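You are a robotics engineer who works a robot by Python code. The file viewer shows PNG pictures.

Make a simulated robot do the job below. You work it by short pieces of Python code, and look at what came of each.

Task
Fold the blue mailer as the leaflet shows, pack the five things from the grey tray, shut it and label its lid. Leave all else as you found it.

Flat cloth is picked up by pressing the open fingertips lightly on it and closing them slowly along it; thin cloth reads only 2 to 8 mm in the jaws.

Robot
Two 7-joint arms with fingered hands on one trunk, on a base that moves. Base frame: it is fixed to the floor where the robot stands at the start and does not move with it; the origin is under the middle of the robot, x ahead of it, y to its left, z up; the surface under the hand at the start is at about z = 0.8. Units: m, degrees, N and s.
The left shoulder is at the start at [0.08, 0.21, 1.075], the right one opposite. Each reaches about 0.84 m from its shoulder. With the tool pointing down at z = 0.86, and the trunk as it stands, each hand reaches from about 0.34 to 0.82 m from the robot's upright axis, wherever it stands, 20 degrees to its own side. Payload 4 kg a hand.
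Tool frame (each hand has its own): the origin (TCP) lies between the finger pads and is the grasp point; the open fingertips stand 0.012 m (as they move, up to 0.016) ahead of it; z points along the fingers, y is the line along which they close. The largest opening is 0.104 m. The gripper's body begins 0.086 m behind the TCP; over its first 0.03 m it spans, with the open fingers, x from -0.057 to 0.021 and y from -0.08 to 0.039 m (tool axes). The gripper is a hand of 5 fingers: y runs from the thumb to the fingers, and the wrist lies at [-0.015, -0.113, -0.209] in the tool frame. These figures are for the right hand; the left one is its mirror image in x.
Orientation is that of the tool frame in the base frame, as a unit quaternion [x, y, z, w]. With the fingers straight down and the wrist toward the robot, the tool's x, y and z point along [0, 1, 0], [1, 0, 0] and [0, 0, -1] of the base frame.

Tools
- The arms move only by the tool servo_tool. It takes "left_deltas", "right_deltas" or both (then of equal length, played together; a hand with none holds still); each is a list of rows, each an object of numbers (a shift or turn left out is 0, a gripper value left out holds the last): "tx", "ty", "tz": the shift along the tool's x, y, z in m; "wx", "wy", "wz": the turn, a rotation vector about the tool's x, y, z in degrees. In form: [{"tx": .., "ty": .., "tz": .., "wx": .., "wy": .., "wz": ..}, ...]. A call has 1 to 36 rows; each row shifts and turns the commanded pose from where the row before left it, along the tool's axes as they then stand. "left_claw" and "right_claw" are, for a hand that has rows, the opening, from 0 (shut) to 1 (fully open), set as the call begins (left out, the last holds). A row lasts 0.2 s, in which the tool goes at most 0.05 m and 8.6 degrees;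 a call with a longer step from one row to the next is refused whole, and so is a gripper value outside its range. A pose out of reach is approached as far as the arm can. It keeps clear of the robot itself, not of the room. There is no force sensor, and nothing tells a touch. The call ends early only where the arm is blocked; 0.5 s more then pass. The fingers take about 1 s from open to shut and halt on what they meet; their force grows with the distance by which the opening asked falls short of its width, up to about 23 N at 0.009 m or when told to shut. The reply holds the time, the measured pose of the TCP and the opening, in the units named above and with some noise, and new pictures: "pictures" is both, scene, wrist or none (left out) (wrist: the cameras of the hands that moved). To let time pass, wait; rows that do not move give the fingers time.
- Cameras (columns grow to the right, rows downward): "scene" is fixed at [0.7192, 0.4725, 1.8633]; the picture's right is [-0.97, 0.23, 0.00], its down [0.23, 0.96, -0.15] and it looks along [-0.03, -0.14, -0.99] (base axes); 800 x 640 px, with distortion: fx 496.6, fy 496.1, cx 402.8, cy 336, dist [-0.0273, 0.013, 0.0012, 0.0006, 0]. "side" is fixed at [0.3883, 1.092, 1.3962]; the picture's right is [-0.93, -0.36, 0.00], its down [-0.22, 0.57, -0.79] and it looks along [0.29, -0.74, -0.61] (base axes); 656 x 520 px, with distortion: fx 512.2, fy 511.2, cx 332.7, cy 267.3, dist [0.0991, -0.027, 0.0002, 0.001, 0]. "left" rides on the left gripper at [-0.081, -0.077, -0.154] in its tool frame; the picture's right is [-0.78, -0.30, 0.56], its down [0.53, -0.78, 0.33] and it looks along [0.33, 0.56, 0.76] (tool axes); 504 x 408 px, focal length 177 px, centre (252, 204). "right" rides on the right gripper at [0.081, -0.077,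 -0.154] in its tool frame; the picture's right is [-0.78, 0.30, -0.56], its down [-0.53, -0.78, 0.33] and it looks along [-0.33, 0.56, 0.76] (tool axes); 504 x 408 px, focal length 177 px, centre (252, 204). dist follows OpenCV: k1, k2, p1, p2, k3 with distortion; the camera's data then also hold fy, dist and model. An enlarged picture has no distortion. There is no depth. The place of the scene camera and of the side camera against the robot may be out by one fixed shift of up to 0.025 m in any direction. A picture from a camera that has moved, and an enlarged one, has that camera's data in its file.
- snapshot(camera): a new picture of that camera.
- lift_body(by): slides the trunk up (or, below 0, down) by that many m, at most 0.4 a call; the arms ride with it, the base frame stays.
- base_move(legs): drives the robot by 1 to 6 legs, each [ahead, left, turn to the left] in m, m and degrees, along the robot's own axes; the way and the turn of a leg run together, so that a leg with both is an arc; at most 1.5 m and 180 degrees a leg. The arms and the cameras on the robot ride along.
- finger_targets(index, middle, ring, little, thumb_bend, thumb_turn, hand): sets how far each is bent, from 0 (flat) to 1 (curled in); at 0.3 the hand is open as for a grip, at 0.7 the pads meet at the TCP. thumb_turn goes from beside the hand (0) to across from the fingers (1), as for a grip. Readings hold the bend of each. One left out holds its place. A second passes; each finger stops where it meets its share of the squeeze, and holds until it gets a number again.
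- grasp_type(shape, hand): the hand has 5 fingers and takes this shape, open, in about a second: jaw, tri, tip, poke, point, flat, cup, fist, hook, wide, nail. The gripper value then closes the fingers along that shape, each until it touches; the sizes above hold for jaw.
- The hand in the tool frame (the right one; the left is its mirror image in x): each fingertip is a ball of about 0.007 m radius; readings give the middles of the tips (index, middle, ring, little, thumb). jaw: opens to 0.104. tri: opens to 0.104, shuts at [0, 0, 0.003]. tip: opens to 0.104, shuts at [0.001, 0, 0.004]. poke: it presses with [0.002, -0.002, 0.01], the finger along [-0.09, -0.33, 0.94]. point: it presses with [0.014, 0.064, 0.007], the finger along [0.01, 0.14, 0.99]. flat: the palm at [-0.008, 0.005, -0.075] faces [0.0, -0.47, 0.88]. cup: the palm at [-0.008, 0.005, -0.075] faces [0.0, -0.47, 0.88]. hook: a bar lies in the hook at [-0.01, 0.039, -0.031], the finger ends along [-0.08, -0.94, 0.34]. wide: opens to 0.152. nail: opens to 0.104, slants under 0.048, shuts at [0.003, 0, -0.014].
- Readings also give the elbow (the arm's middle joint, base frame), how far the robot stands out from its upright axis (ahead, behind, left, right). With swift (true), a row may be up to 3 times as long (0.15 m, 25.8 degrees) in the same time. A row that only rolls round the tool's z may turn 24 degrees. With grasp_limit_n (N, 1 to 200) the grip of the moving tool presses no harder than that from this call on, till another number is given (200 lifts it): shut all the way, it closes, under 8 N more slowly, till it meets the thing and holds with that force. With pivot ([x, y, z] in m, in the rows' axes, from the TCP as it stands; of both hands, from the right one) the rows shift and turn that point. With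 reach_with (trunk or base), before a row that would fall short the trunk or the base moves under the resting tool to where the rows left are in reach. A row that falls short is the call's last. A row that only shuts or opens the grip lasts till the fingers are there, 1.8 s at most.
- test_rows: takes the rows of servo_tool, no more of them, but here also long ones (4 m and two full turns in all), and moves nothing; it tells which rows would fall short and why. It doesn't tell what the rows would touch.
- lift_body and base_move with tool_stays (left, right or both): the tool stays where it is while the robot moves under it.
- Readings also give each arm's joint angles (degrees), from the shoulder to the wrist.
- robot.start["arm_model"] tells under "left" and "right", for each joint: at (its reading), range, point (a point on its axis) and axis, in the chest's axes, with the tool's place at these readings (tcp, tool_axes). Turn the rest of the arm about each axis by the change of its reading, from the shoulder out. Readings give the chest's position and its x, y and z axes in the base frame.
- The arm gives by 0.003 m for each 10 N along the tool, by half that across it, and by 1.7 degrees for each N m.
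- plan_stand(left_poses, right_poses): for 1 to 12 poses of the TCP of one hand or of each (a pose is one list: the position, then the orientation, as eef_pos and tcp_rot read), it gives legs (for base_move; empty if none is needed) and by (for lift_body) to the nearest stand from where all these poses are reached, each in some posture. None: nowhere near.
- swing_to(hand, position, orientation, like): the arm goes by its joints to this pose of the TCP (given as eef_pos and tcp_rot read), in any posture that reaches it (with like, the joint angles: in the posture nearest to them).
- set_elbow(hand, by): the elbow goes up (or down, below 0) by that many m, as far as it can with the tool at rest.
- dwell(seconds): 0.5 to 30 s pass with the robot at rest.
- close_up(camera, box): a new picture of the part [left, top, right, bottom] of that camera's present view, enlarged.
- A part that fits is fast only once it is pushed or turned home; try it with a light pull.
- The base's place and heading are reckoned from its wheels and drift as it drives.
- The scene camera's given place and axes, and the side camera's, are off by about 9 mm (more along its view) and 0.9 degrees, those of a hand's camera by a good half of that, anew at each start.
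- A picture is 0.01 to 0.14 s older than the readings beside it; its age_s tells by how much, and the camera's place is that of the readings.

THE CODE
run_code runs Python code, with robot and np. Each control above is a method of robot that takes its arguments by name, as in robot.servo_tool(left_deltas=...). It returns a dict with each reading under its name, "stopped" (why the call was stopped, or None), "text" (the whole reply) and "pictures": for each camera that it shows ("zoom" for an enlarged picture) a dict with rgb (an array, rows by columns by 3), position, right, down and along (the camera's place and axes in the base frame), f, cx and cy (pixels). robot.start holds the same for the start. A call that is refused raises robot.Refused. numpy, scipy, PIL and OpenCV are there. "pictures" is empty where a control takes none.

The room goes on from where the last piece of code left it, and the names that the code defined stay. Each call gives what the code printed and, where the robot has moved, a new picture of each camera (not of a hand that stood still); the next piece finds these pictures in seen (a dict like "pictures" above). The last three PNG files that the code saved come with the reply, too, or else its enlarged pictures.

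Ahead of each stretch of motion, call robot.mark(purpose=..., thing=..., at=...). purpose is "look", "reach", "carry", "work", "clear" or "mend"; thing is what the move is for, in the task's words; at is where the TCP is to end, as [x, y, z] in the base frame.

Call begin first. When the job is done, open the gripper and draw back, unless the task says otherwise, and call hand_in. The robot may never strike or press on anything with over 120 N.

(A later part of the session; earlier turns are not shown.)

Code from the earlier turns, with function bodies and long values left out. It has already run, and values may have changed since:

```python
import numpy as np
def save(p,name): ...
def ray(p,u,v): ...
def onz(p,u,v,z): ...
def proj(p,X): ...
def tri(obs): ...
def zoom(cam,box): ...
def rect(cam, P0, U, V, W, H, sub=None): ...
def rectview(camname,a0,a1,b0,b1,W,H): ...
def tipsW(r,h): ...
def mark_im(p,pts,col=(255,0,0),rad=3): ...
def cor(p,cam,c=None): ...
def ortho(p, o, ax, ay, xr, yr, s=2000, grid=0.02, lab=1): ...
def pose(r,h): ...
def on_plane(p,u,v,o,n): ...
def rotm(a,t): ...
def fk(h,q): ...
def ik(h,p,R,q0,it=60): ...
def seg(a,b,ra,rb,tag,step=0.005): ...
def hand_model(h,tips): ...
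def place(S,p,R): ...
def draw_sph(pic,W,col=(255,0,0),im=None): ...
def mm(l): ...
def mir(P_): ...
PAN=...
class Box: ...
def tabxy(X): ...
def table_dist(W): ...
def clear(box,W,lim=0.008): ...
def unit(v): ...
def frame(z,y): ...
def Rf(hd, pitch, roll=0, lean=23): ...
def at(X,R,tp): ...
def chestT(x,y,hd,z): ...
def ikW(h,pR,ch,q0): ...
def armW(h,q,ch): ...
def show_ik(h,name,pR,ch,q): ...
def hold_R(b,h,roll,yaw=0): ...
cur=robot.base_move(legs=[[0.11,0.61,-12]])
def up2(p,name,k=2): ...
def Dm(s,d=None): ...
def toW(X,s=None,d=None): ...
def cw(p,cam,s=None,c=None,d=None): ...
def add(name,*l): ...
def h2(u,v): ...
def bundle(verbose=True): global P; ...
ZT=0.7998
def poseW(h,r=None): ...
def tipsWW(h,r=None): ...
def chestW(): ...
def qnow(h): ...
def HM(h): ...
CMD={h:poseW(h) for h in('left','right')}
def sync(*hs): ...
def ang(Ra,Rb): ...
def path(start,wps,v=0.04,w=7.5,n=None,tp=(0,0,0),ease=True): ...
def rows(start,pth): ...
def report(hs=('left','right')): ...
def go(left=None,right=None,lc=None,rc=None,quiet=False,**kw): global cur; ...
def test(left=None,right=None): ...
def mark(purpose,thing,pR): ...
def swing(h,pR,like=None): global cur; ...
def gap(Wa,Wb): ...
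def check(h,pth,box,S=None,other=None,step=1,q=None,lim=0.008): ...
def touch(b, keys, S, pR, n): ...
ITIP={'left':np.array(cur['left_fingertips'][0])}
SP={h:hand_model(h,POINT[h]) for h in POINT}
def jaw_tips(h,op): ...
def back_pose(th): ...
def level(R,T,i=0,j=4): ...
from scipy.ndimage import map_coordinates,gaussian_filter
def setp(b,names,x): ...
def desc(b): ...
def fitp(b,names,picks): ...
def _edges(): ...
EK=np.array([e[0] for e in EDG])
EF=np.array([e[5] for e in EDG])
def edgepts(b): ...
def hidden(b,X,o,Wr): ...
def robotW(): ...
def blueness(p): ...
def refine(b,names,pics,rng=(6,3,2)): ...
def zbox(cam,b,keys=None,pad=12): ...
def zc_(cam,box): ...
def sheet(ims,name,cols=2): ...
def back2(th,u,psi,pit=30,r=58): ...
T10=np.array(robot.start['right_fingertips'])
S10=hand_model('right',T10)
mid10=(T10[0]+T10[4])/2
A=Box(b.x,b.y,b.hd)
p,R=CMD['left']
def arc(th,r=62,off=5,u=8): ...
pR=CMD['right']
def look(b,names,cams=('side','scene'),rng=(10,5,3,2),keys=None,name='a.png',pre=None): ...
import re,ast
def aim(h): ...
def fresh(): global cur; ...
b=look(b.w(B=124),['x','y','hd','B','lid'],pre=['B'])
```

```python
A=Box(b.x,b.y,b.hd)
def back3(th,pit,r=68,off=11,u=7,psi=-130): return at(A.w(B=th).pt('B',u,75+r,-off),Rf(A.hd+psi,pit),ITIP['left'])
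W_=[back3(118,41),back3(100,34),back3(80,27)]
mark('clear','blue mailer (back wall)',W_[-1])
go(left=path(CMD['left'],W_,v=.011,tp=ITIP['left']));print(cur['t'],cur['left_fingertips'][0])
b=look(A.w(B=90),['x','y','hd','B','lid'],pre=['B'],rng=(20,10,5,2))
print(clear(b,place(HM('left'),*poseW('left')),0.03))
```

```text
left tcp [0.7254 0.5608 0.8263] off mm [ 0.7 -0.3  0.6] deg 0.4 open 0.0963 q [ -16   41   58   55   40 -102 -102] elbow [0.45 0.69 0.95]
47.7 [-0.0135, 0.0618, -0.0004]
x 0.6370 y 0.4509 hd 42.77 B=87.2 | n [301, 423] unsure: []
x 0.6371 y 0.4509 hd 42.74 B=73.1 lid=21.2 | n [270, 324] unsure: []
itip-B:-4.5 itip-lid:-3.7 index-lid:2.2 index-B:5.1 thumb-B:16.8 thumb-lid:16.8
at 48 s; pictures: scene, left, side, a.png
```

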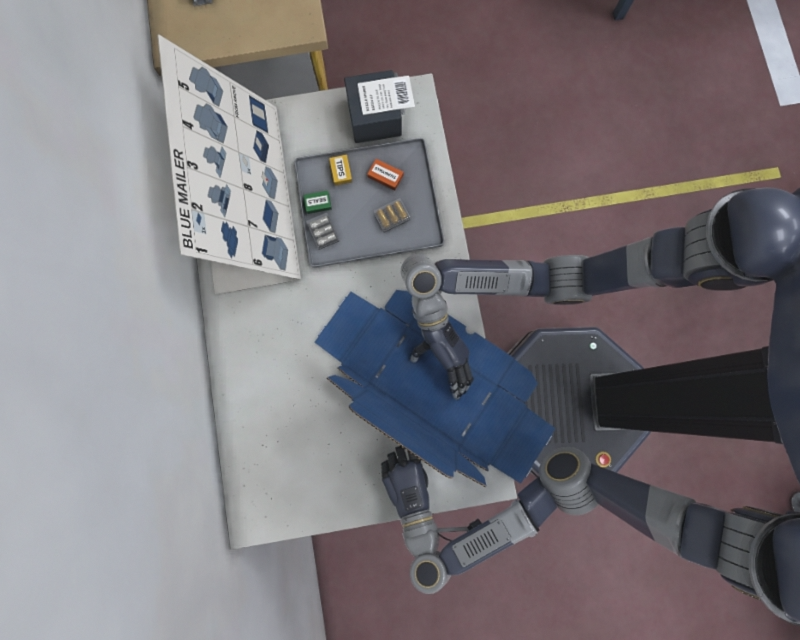

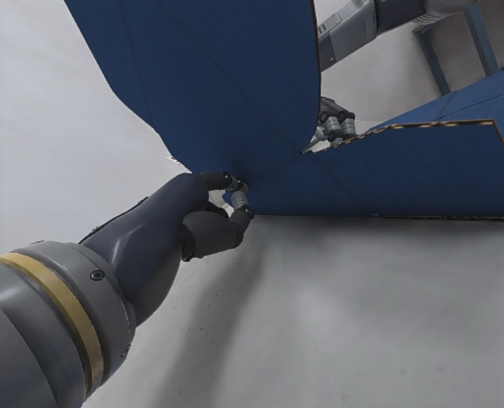

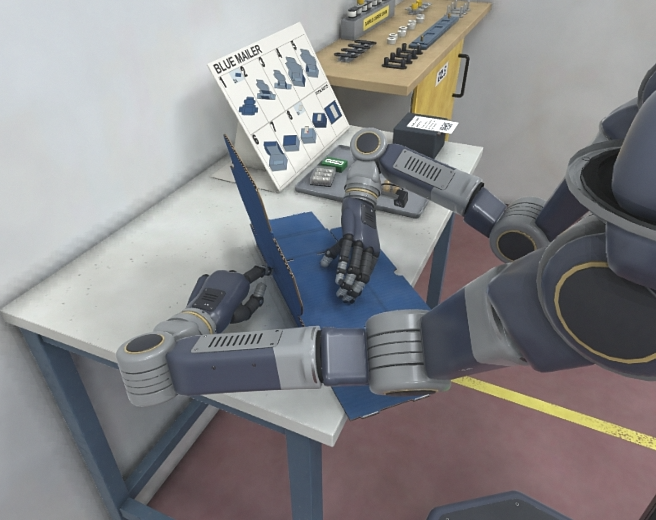

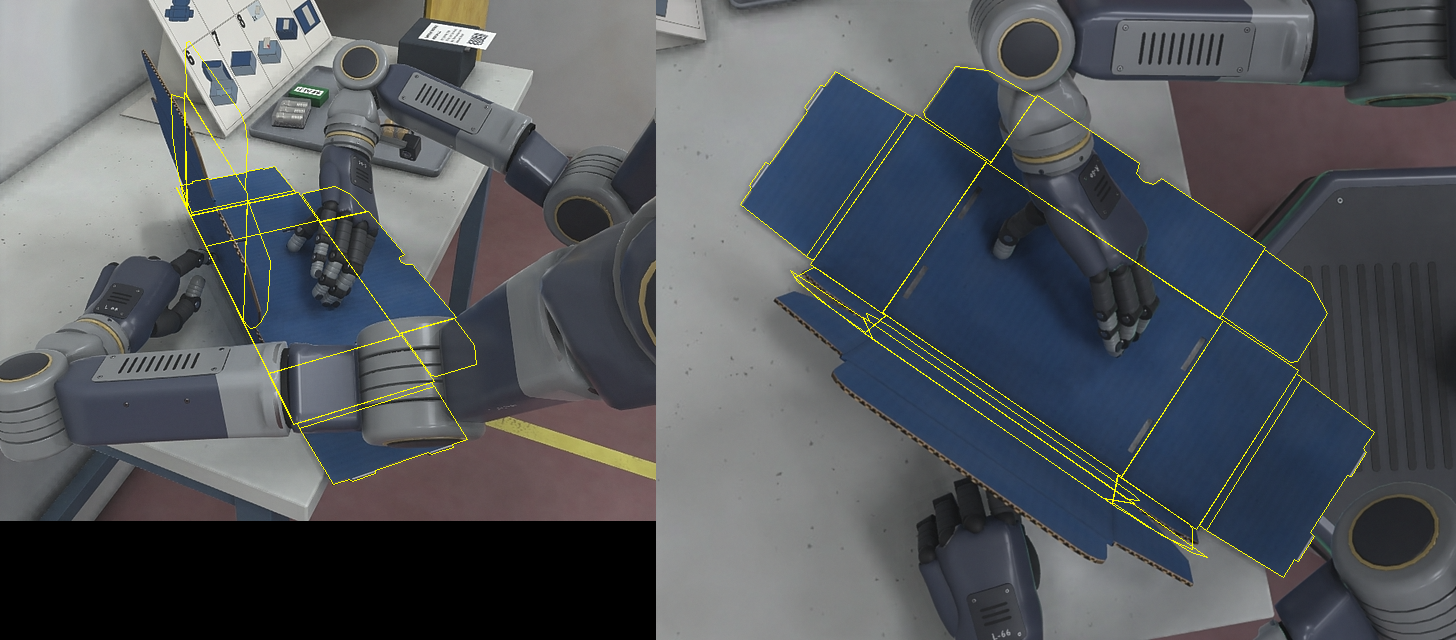

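```python
def subtree(k): return [k]+[c for n,v in PAN.items() if v[0]==k for c in subtree(n)]
def scan(b,name,vals,pics,keys=None):
    Wr=robotW();sc_=[];m=np.isin(EK,keys or subtree(name))&EF
    F=[(gaussian_filter(blueness(p),1.2),gaussian_filter(np.log(p['rgb'].astype(float).mean(2)+10),1.0)) for p in pics]
    for v in vals:
        c=b.w(**{name:v});X,E=edgepts(c);tot=0
        for p,(bl,g) in zip(pics,F):
            uv=proj(p,X);t=proj(p,X+E*1e-3)-uv;n=np.stack([t[:,1],-t[:,0]],1);L=np.linalg.norm(n,axis=1);n/=L[:,None]+1e-9
            ok=m&((X-p['position'])@p['along']>.03)&(uv[:,0]>4)&(uv[:,0]<bl.shape[1]-4)&(uv[:,1]>4)&(uv[:,1]<bl.shape[0]-4)&~hidden(c,X,p['position'],Wr)
            sm=lambda im,o:map_coordinates(im,[uv[ok,1]+o*n[ok,1],uv[ok,0]+o*n[ok,0]],order=1,mode='nearest')
            S=np.abs(sm(bl,3)-sm(bl,-3))+0.8*np.abs(sm(g,2)-sm(g,-2))*np.maximum(sm(bl,4),sm(bl,-4))
            tot+=(np.minimum(S,.6)-0.3*(np.maximum(sm(bl,4),sm(bl,-4))<.3)).sum()
        sc_.append(tot)
    return b.w(**{name:vals[int(np.argmax(sc_))]})
def look(b,names,cams=('side','scene'),rng=(6,4,2),keys=None,name='a.png',scans=(),pad=40):
    pics=[zbox(c,b,keys,pad=pad) for c in cams]
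    for s_ in scans: b=scan(b,s_[0],np.arange(*s_[1:4]),pics,*s_[4:])
    b=refine(b,names,pics,rng=rng);sheet([b.draw(p) for p in pics],name);globals()['PICS']=pics;return b
W_=[back3(62,22,r=60),back3(44,17,r=72,off=12,u=-5)]
check('left',W_,[A.w(B=62),A.w(B=46)],lim=0.02)
mark('clear','blue mailer (back wall)',W_[-1])
go(left=path(CMD['left'],W_,v=.011,tp=ITIP['left']));print(cur['t'],cur['left_fingertips'][0])
b=look(A.w(B=58),['x','y','hd','B','lid'],scans=[('B',40,80,1)])
print(clear(b,place(HM('left'),*poseW('left')),0.03))
```

```text
0 [  -8   43   57   42   42 -101 -109]  itip-B:3.5 itip-lid:4.9 index-lid:5.2 index-B:5.3 thumb-table:18.0 
1 [   1   45   55   29   42 -101 -116]  thumb-table:3.4 index-lid:6.3 itip-lid:6.3 itip-B:7.1 wrist-table:7.2 ring-table:9.8 middle-table:10.4 
left tcp [0.7448 0.587  0.7937] off mm [ 0.3 -0.5 -0.6] deg 0.3 open 0.0963 q [   1   45   57   30   40 -101 -116] elbow [0.49 0.74 0.96]
49.6 [-0.014, 0.063, 0.0011]
x 0.6366 y 0.4516 hd 42.79 B=69.8 lid=-1.5 | n [342, 403] unsure: []
thumb-table:2.7 wrist-table:6.0 ring-table:9.0 middle-table:9.7 little-table:12.9 palm-table:19.9
at 50 s; pictures: scene, left, side, a.png
```

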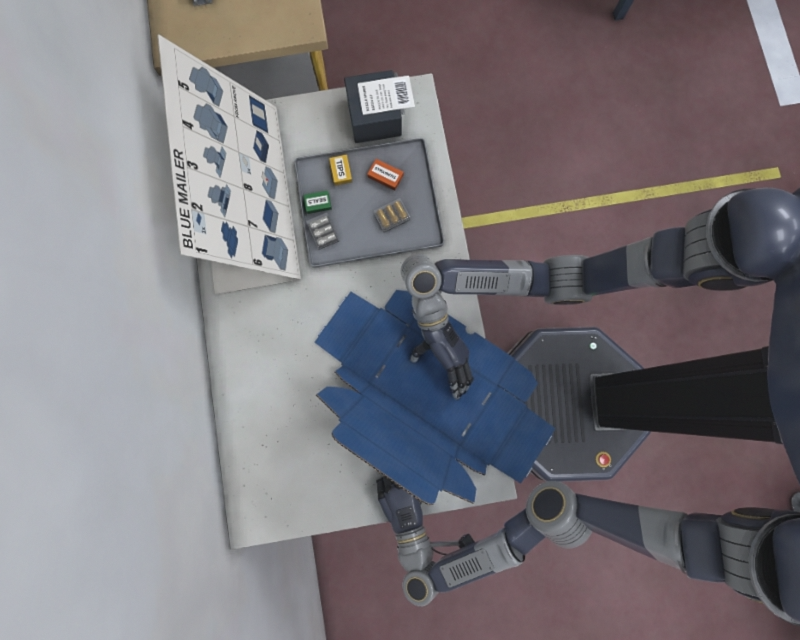

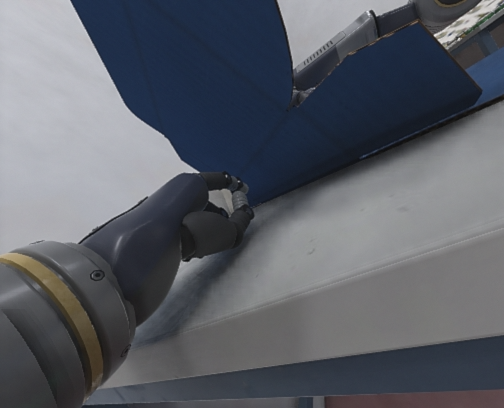

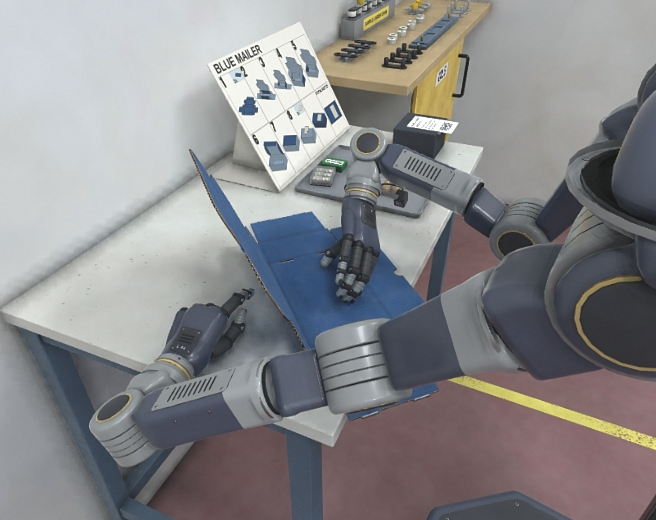

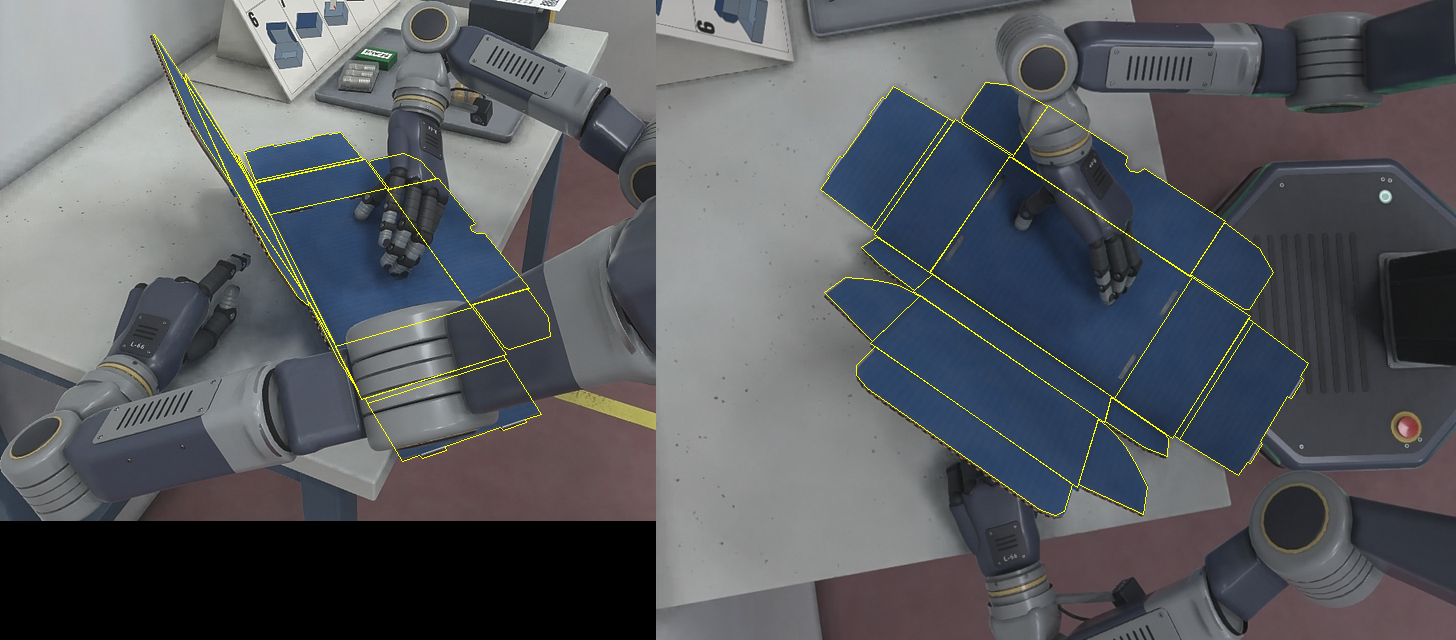

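```python
A=Box(b.x,b.y,b.hd)
RH3=level(hold_R(A,'right',46),T10)
hold=at(A.W(18,-62,7.0),RH3,mid10)
p,R=CMD['right']
pr_=path(CMD['right'],[(p+[0,0,.012],R),at(A.W(18,-60,20),RH3,mid10),hold],v=[.008,.02,.007],w=6)
check('right',pr_,A.w(B=70),S10,step=3,lim=0.012)
WR=np.vstack([place(S10,hold[0]+[0,0,.003],hold[1]),armW('right',ikW('right',hold,chestW(),qnow('right'))[0],chestW())])
for th in (140,144,147): print(th,clear(A.w(B=th),WR[WR[:,2]>ZT+.035],0.02))
W_=[back3(66,25,r=60,off=10,u=10),back3(85,30,r=58,off=10,u=10),back3(105,36,r=57,off=10,u=10),back3(125,43,r=55,off=9.5,u=10),back3(146,50,r=54,off=9,u=10)]
check('left',W_,[A.w(B=t) for t in (68,85,105,125,146)],other=WR,lim=0.015)
test(right=pr_)
```

```text
0 [  11   33  -13   67   61 -109 -142]  thumb-base:-0.3 itip-base:0.5 thumb-table:2.7 itip-table:3.5 middle-base:10.4 index-base:11.1 
3 [  23   29  -20   73   68 -109 -146]  thumb-base:9.0 itip-base:9.7 thumb-table:12.0 
6 [  30   29  -29   72   72 -106 -149]  thumb-base:-4.0 itip-base:-3.2 thumb-table:-1.0 itip-table:-0.2 itip-F:2.5 thumb-F:4.2 index-F:5.8 
140 palm-lid:9.4 little-lid:11.4 palm-tuck:14.0 wrist-tuck:19.2
144 palm-lid:-4.4 little-lid:-2.1 palm-tuck:-0.7 wrist-tuck:0.5 wrist-lid:13.5 little-tuck:13.7 ring-lid:16.6
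147 palm-lid:-13.4 wrist-tuck:-13.3 palm-tuck:-11.7 little-lid:-10.0 wrist-lid:4.8 ring-lid:6.4 little-tuck:12.2
0 [ -11   42   56   47   41 -100 -106]  itip-B:3.2 itip-lid:7.9 index-B:8.8 index-lid:9.0 (144, 'itip', 'ring')
1 [ -17   39   54   57   41 -100 -100]  itip-B:0.8 itip-lid:7.9 index-B:8.7 index-lid:9.4 (128, 'itip', 'ring')
2 [-22  37  51  66  40 -99 -93]  itip-B:0.6 itip-lid:9.4 index-B:10.9 index-lid:12.3 (109, 'itip', 'little')
3 [-25  35  48  72  36 -98 -87]  itip-B:-0.2 itip-lid:10.9 index-B:12.2 (92, 'itip', 'ring')
4 [-28  33  44  75  32 -96 -82]  itip-B:-0.8 itip-lid:11.3 index-B:13.0 (77, 'itip', 'ring')
every row is in reach
right fingertips at the last pose, as now bent (base frame): [[0.574, 0.439, 0.805], [0.578, 0.451, 0.818], [0.584, 0.457, 0.834], [0.586, 0.452, 0.857], [0.649, 0.359, 0.807]]
at 52 s; pictures: scene, side
```

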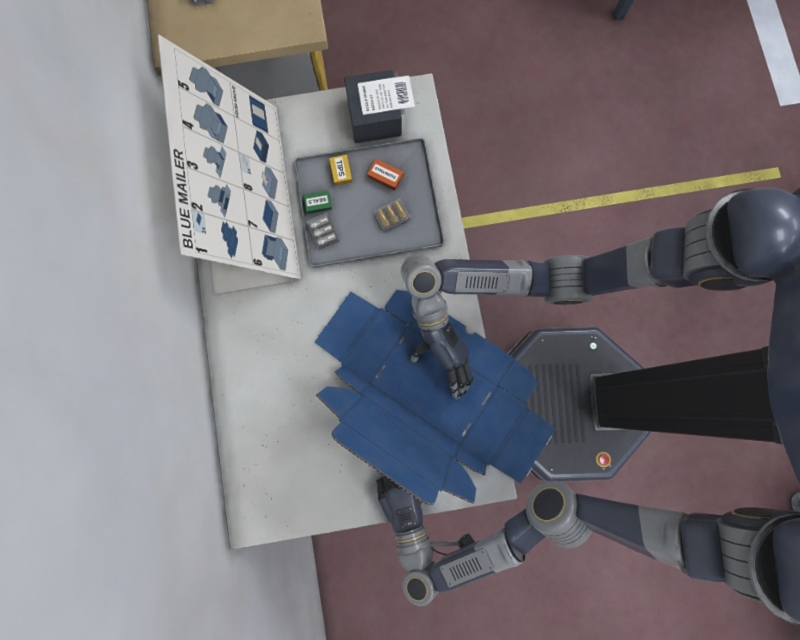

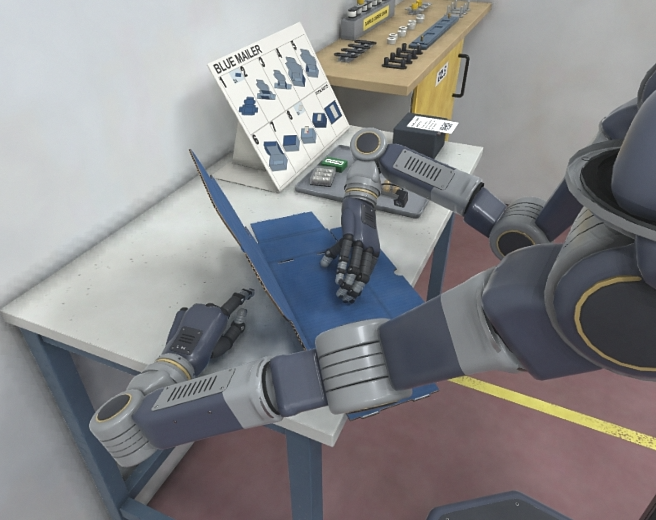

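```python
mark('reach','blue mailer (hold the bottom down)',hold)
go(right=pr_,left=path(CMD['left'],W_[:1],n=len(pr_),tp=ITIP['left']))
mark('work','blue mailer (crease the back wall)',W_[-1])
go(left=path(CMD['left'],W_[1:],v=.011,tp=ITIP['left']));report(['right']);print(cur['t'],cur['left_fingertips'][0])
b=look(A.w(B=145),['x','y','hd','B','lid'],scans=[('B',120,155,1)])
print(clear(b,robotW(),0.01))
```

```text
left tcp [0.7345 0.5647 0.8097] off mm [ 0.1 -0.9 -0.1] deg 0.1 open 0.0963 q [ -12   43   60   47   38 -101 -107] elbow [0.46 0.7  0.95]
right tcp [0.6037 0.3936 0.813 ] off mm [ 0.3 -3.1  2.4] deg 0.2 open 0.0983 q [  22   27  -15   73   66 -110 -150] elbow [0.31 0.31 0.9 ]
left tcp [0.6814 0.5307 0.8231] off mm [1.4 1.5 2.6] deg 0.8 open 0.0963 q [-33  36  53  76  27 -98 -85] elbow [0.4  0.66 0.92]
right tcp [0.605  0.3946 0.8141] off mm [ 1.6 -2.1  3.5] deg 0.9 open 0.0921 q [  22   27  -15   73   66 -110 -150] elbow [0.31 0.31 0.9 ]
56.2 [-0.0131, 0.0638, -0.0011]
x 0.6324 y 0.4494 hd 43.99 B=137.7 lid=1.2 | n [216, 385] unsure: []
itip-base:-0.5 thumb-base:-0.1 itip-B:0.6 itip-table:2.5 thumb-table:2.9 thumb-F:7.2 itip-F:8.0
at 56 s; pictures: scene, right, left, side, a.png
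```

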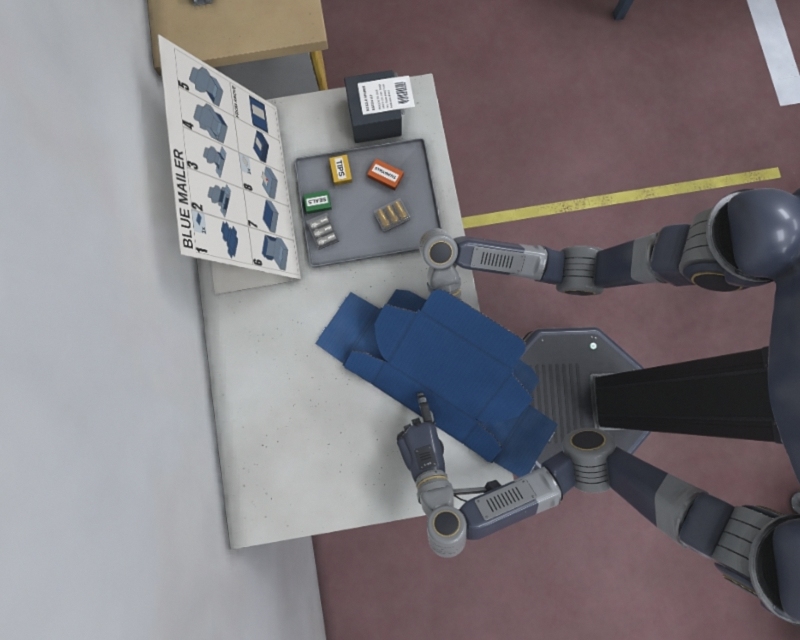

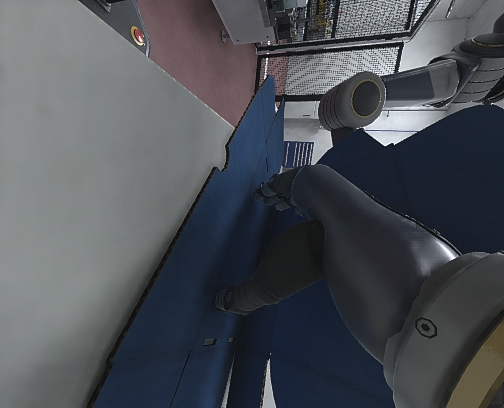

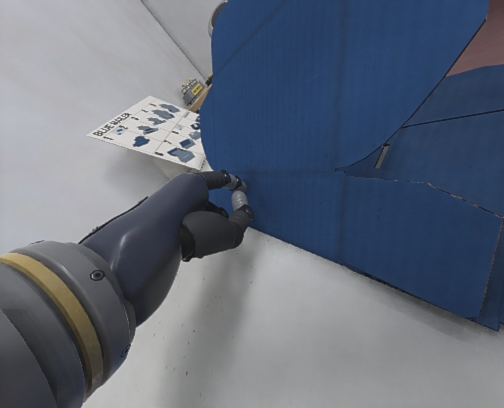

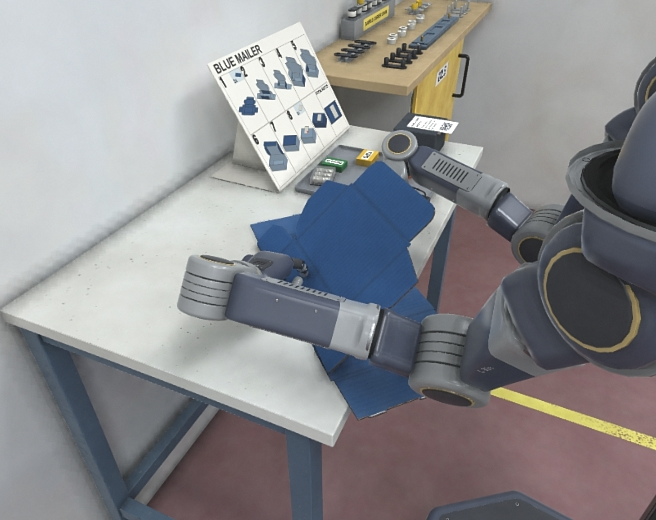

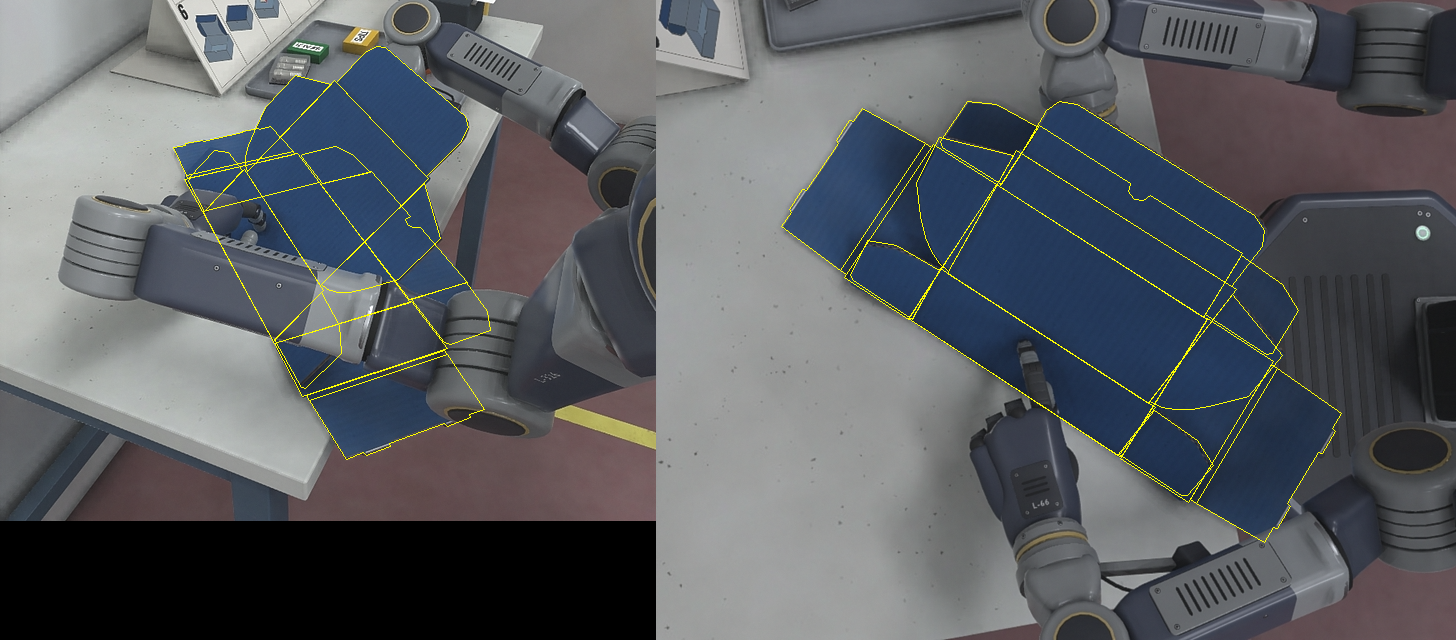

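```python
A=Box(b.x,b.y,b.hd);p,R=CMD['left']
nx=(p+A.R@mm([0,-4.5,-9]),R)
mark('work','blue mailer (crease the back wall)',nx)
go(left=path(CMD['left'],[nx],v=.004));report(['right']);print(cur['t'],cur['left_fingertips'][0])
b=look(A.w(B=145),['x','y','hd','B','lid'],scans=[('B',130,155,1)])
print(clear(b,robotW(),0.01))
```

```text
left tcp [0.6794 0.5295 0.8189] off mm [2.6 3.4 7.4] deg 2.5 open 0.0 q [-33  35  53  76  29 -98 -86] elbow [0.4  0.66 0.92]
right tcp [0.6022 0.3954 0.8133] off mm [-1.2 -1.2  2.7] deg 0.1 open 0.0921 q [  22   27  -15   72   66 -111 -150] elbow [0.31 0.31 0.9 ]
57.8 [-0.0131, 0.0638, -0.0011]
x 0.6321 y 0.4494 hd 43.98 B=140.3 lid=2.1 | n [201, 379] unsure: []
itip-base:-1.8 thumb-base:-0.2 itip-B:0.2 itip-table:1.2 palm-lid:2.5 thumb-table:2.8 little-lid:4.5
at 58 s; pictures: scene, left, side, a.png
```

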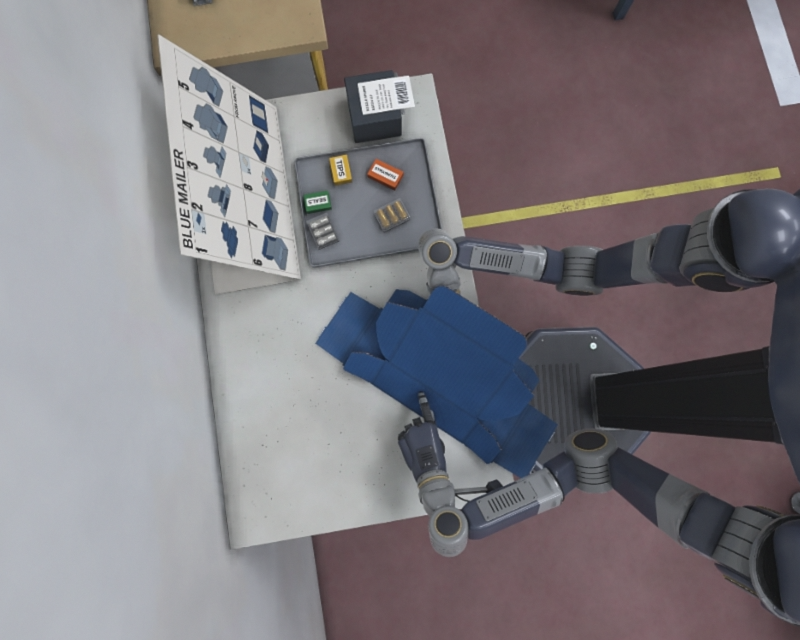

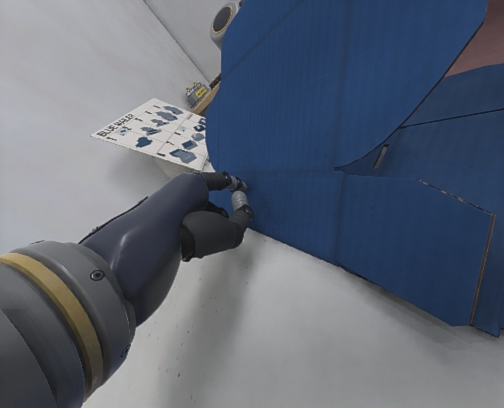

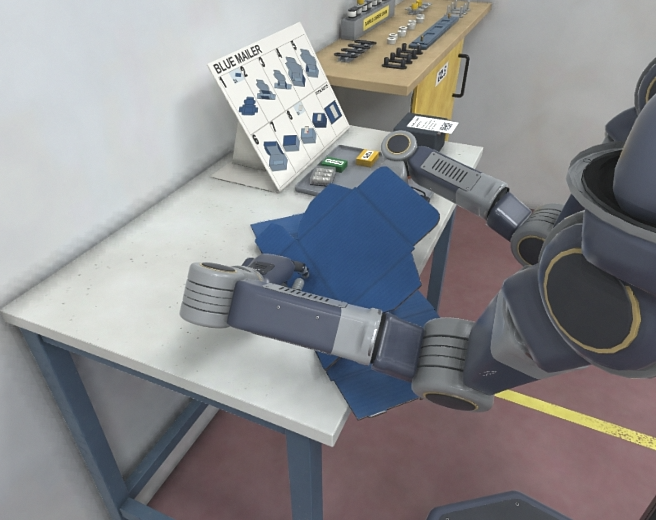

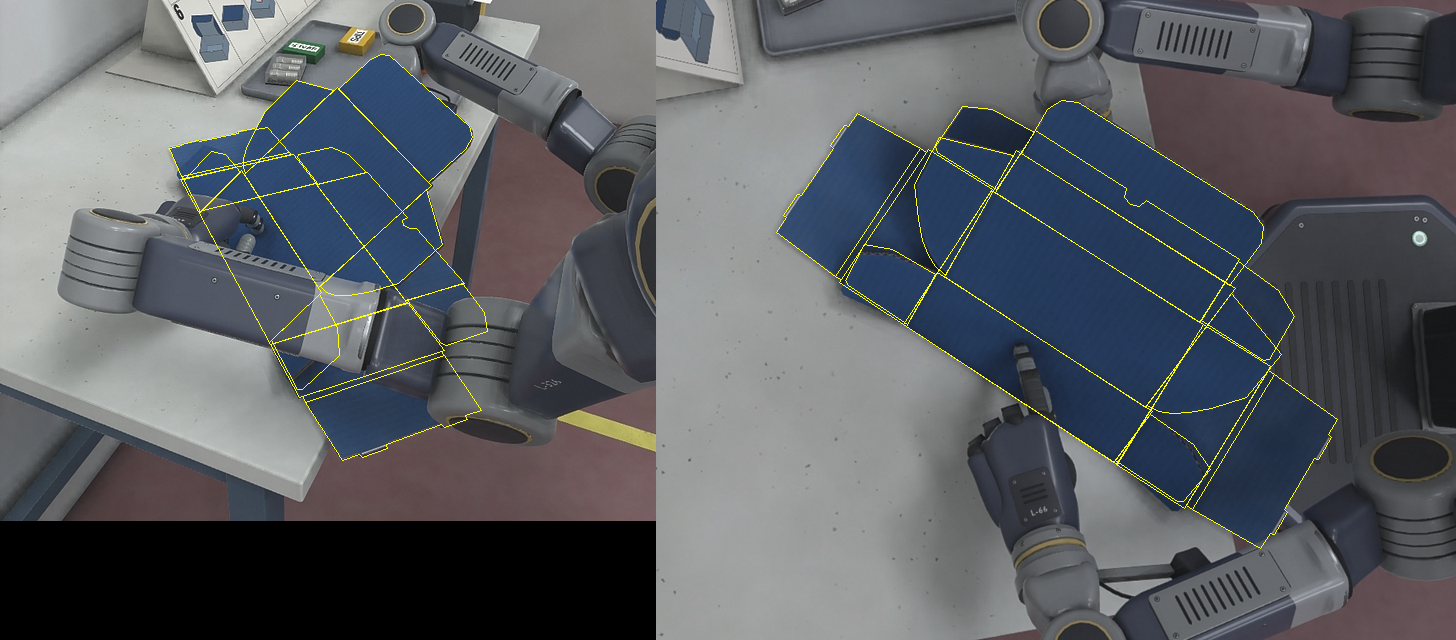

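```python
pl1=zc_('left',[300,130,504,360]);pr1=zc_('right',[170,280,310,408]);ps1=zc_('scene',[325,320,405,395])
b2=scan(b,'eBL',np.arange(-30,5,1.),[pl1]+PICS);b2=scan(b2,'eBR',np.arange(-30,5,1.),[ps1]+PICS);print(desc(b2))
sheet([pl1,pr1,b2.draw(pl1),b2.draw(pr1)],'a.png');save(ps1,'b.png')
```

```text
x 0.6321 y 0.4494 hd 43.98 B=140.3 lid=2.1 eBR=-13.0 eBL=-16.0
at 60 s; pictures: a.png, b.png
```

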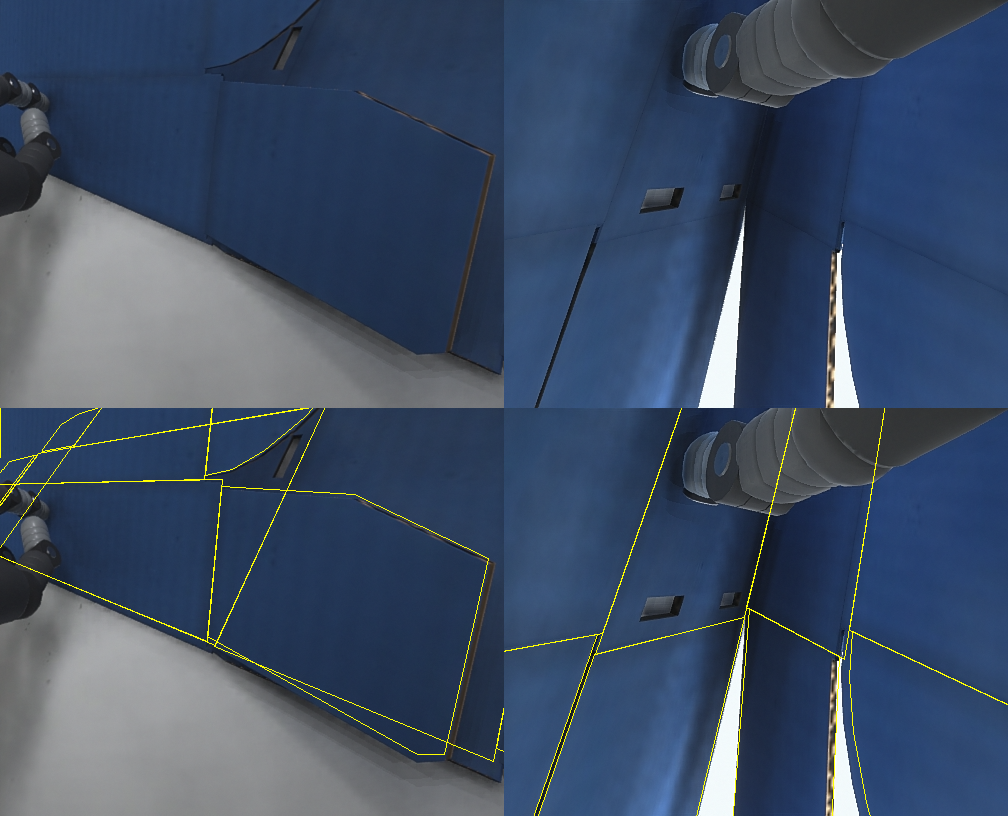

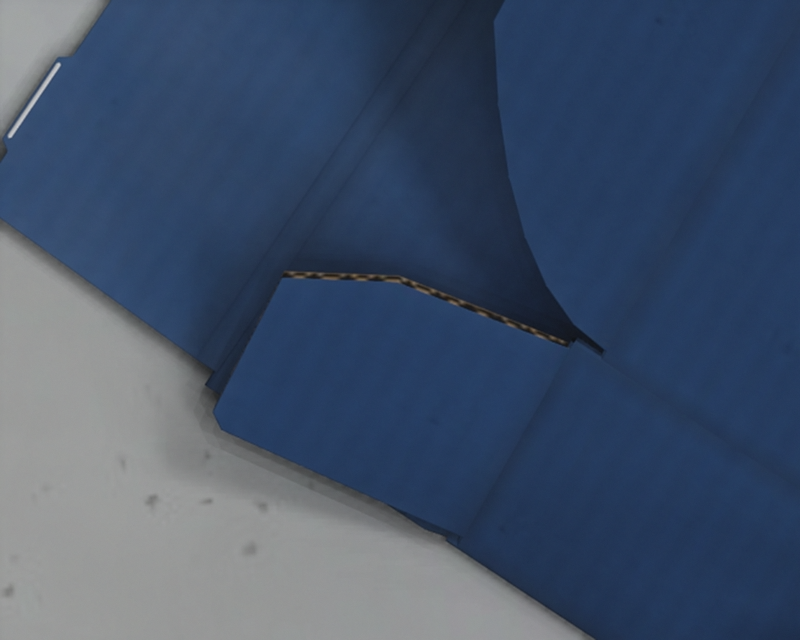

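```python
A=Box(b.x,b.y,b.hd)
W_=[back3(130,46,r=54,off=10,u=10),back3(105,38,r=56,off=10,u=10),back3(85,31,r=58,off=10,u=5),back3(66,27,r=62,off=11,u=-10)]
mark('clear','blue mailer (back wall)',W_[-1])
go(left=path(CMD['left'],W_,v=.014,tp=ITIP['left']));print(cur['t'])
b=look(A.w(B=80),['x','y','hd','B','lid','eBL','eBR'],scans=[('B',60,100,1)])
print(clear(b,place(HM('left'),*poseW('left')),0.03))
```

```text
left tcp [0.7139 0.5831 0.8123] off mm [-0.9  0.6 -0.5] deg 0.2 open 0.0 q [ -16   38   60   57   41 -104 -104] elbow [0.44 0.69 0.93]
62.4
x 0.6324 y 0.4495 hd 44.08 B=80.3 lid=-1.1 eBR=-0.5 eBL=-0.7 | n [361, 417] unsure: []
itip-B:16.7 itip-lid:20.8 index-B:22.7 index-lid:23.0 thumb-table:30.0
at 63 s; pictures: scene, left, side, a.png
```

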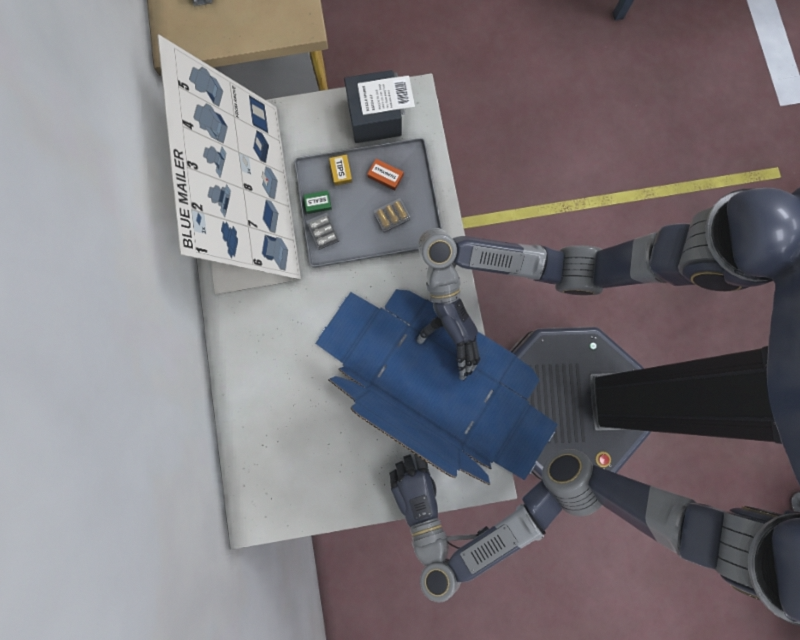

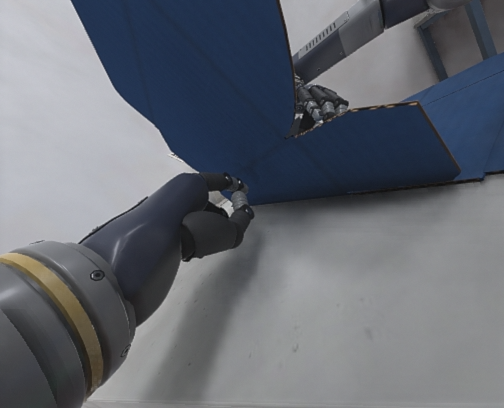

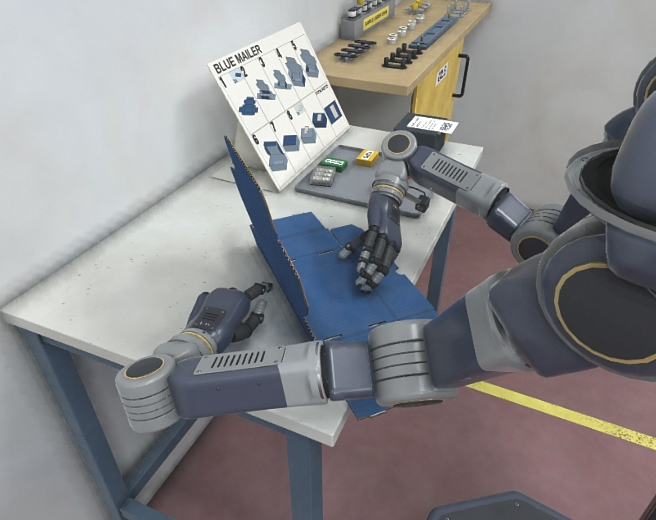

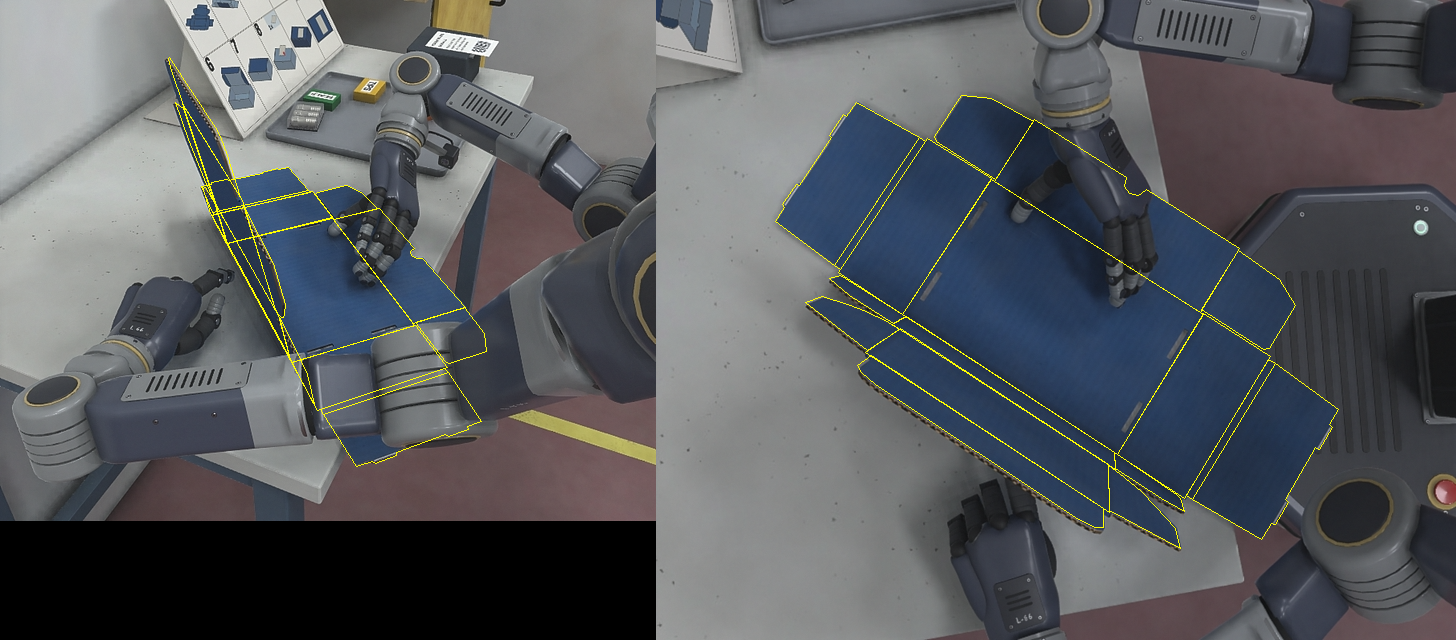

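```python
A=Box(b.x,b.y,b.hd,B=80,lid=-1)
def holdpose(bx,h,u,v,roll,yaw=0,T=None,w=7.5):
    T=(T10*([-1,1,1] if h=='left' else 1)) if T is None else T
    return at(bx.W(u,v,w),level(hold_R(bx,h,roll,yaw),T),(T[0]+T[4])/2)
def up(pR,dz): return (pR[0]+[0,0,dz],pR[1])
def full(h,S,pR,q=None): return np.vstack([place(S,*pR),armW(h,ikW(h,pR,chestW(),qnow(h) if q is None else q)[0],chestW())])
hold=holdpose(A,'right',42,14,6,8)
pr_=path(CMD['right'],[up(CMD['right'],.014),up(hold,.016),hold],v=[.008,.03,.007],w=7)
check('right',pr_,A,S10,step=4,lim=0.015);WR=full('right',S10,up(hold,.003))
print(clear(A.w(F=142),WR[WR[:,2]>ZT+.022],0.02));test(right=pr_)
def front_pose(th,extra=1.5):
    r=np.interp(th,[0,30,140],[61,58,54]);u=np.interp(th,[0,15,70],[-80,-75,-25]);pit=np.interp(th,[0,25,70,140],[10,8,22,50]);psi=np.interp(th,[0,60],[-52,-48])
    bb=A.w(F=th);n=bb.frames()['F'][0][:,2]
    p,R=touch(bb,['F','eFL'],SP['left'],at(bb.pt('F',u,-75-r,-8.5),Rf(A.hd+psi,pit),ITIP['left']),n)
    return (p-n*extra/1000,R),bb
PF=[front_pose(t) for t in (0,15,30,50,70,90,110,125,140)]
def LP(u,v,w,psi,pit,roll=0,h='left',bx=None): bx=bx or A;return at(bx.W(u,v,w),Rf(bx.hd+psi,pit,roll),ITIP[h])
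p0,R0=PF[0][0];e0=R0@unit([0,.39,.92]);under=(p0-[0,0,.007],R0);out=(under[0]-e0*.05-[0,0,.008],R0)
W_=[LP(-120,140,80,-118,30),LP(-225,90,105,-100,32),LP(-225,-60,110,-75,25),LP(-135,-185,55,-55,14),out,under]
pl_=path(CMD['left'],W_,v=[.04,.04,.04,.04,.025,.015],tp=ITIP['left'])
q=check('left',pl_,A,step=2,other=WR,lim=0.025)
check('left',[p for p,_ in PF],[bb for _,bb in PF],q=q,other=WR,lim=0.015)
test(left=pl_+[p for p,_ in PF],right=pr_)
```

```text
0 [  23   28  -18   73   68 -109 -149]  thumb-base:1.1 itip-base:1.9 thumb-table:4.1 itip-table:4.9 itip-F:9.8 thumb-F:10.0 index-base:10.9 
4 [  20   41  -34   65   70 -105 -128]  thumb-base:10.9 itip-base:12.6 thumb-table:13.9 
8 [   7   60  -44   39   74 -103 -116]  little-B:8.7 thumb-base:9.5 itip-base:10.3 middle-base:11.1 thumb-table:12.5 itip-table:13.3 little-lid:14.1 
10 [   7   60  -48   37   76 -100 -117]  thumb-base:-3.5 itip-base:-2.7 middle-base:-2.0 thumb-table:-0.5 itip-table:0.3 middle-table:1.0 ring-base:3.9 
little-B:7.0 thumb-base:10.9 itip-base:11.9 thumb-F:12.4 ring-base:13.0 middle-base:13.6 thumb-table:13.9
every row is in reach
right fingertips at the last pose, as now bent (base frame): [[0.645, 0.474, 0.806], [0.654, 0.489, 0.808], [0.667, 0.5, 0.814], [0.68, 0.504, 0.833], [0.713, 0.39, 0.808]]
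0 [ -14   36   60   61   43 -106 -102]   (46, 'itip', 'little')
2 [ -15   26   61   79   52 -110  -93]   (108, 'itip', 'little')
4 [ -24    7   67   99   69 -103  -82]   (158, 'itip', 'little')
6 [-20 -30  51 117  93 -74 -78]   (202, 'itip', 'middle')
8 [  6 -53  24 128  99 -59 -95]   (216, 'itip', 'middle')
10 [  87  -65   14  126   76 -114 -125] IK!0.064  (67, 'forearm', 'upper')
12 [  87  -65   17  102   79 -114 -142] IK!0.103  (66, 'forearm', 'upper')
14 [ 106  -65   34   83   53 -114 -171] IK!0.079  (61, 'forearm', 'upper')
16 [  90  -65   23   64   78 -114 -171] IK!0.087  (61, 'forearm', 'upper')
18 [  89  -65   12   63   86 -103 -171] IK!0.061  (63, 'forearm', 'upper')
20 [  90  -65    9   61   86 -100 -171] IK!0.064 itip-F:19.6 itip-eFL:20.8 index-F:22.3 index-eFL:22.8 (62, 'forearm', 'upper')
22 [  91  -65    5   61   86  -96 -171] IK!0.064 index-F:10.2 itip-F:10.5 index-eFL:12.6 itip-eFL:15.6 ring-eFL:16.7 little-eFL:18.6 middle-eFL:19.9 (60, 'forearm', 'upper')
23 [  92  -65    4   62   86  -95 -171] IK!0.065 index-F:8.1 itip-F:9.7 ring-eFL:10.4 index-eFL:10.9 little-eFL:12.3 middle-eFL:15.5 palm-eFL:17.3 (60, 'forearm', 'upper')
0 [  92  -65    4   63   86  -95 -171] IK!0.059 index-F:1.9 itip-F:2.7 ring-eFL:6.7 index-eFL:7.2 little-eFL:8.4 middle-eFL:11.7 (60, 'forearm', 'upper')
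1 [  92  -65    3   60   86  -99 -171] IK!0.067 index-F:2.0 itip-F:2.0 ring-eFL:6.9 little-eFL:7.3 index-eFL:11.2 middle-eFL:13.6 itip-table:14.8 (60, 'forearm', 'upper')
2 [  92  -65    1   61   86  -97 -171] IK!0.070 index-F:2.0 itip-F:2.0 little-eFL:3.0 ring-eFL:6.7 palm-eFL:10.1 middle-eFL:13.7 itip-table:14.9 (59, 'forearm', 'upper')
3 [  70  -65  -27   74  115  -65 -171] IK!0.074 little-eFL:1.7 itip-F:2.4 index-F:4.1 ring-eFL:8.1 palm-eFL:8.2 ring-F:11.8 middle-F:14.7 (98, 'index', 'forearm')
4 [  61  -65  -40   87  122  -39 -171] IK!0.077 itip-F:2.3 little-eFL:3.4 little-F:5.4 index-F:6.8 ring-F:9.9 ring-eFL:11.7 palm-eFL:14.8 (81, 'palm', 'forearm')
5 [  55  -65  -49   98  124  -15 -171] IK!0.071 itip-F:2.2 little-eFL:4.0 little-F:4.1 index-F:9.2 ring-F:10.1 ring-eFL:14.8 (70, 'cam', 'forearm')
6 [  55  -65  -57  104  122    4 -171] IK!0.059 itip-F:2.0 little-F:7.9 little-eFL:7.9 index-F:11.7 ring-F:12.3 (42, 'cam', 'forearm')
7 [  53  -59  -72   97   72   32 -118]  itip-F:1.9 index-F:13.4 little-F:13.9 little-eFL:14.1 (27, 'cam', 'forearm')
8 [  57  -63  -71  100   85   31 -135]  itip-F:1.7 index-F:14.8 (17, 'cam', 'forearm')
left hand would fall short: row 11, 12, 13, 14, 15, 16, 28, 29, 30, 31, 32, 33 (row 11: joint 2, 6 at its end (1 is at the shoulder); short by 0.009 m and 1.0 degrees; another posture of the arm reaches the last pose; with reach_with the robot looks for a place from which the rows are in reach)
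left fingertips at the last pose, as now bent (base frame): [[0.592, 0.445, 0.843], [0.511, 0.475, 0.877], [0.508, 0.49, 0.883], [0.507, 0.502, 0.886], [0.554, 0.444, 0.86]]
right fingertips at the last pose, as now bent (base frame): [[0.645, 0.473, 0.806], [0.654, 0.489, 0.808], [0.667, 0.5, 0.814], [0.68, 0.504, 0.833], [0.713, 0.389, 0.808]]
at 67 s; pictures: scene, side
```

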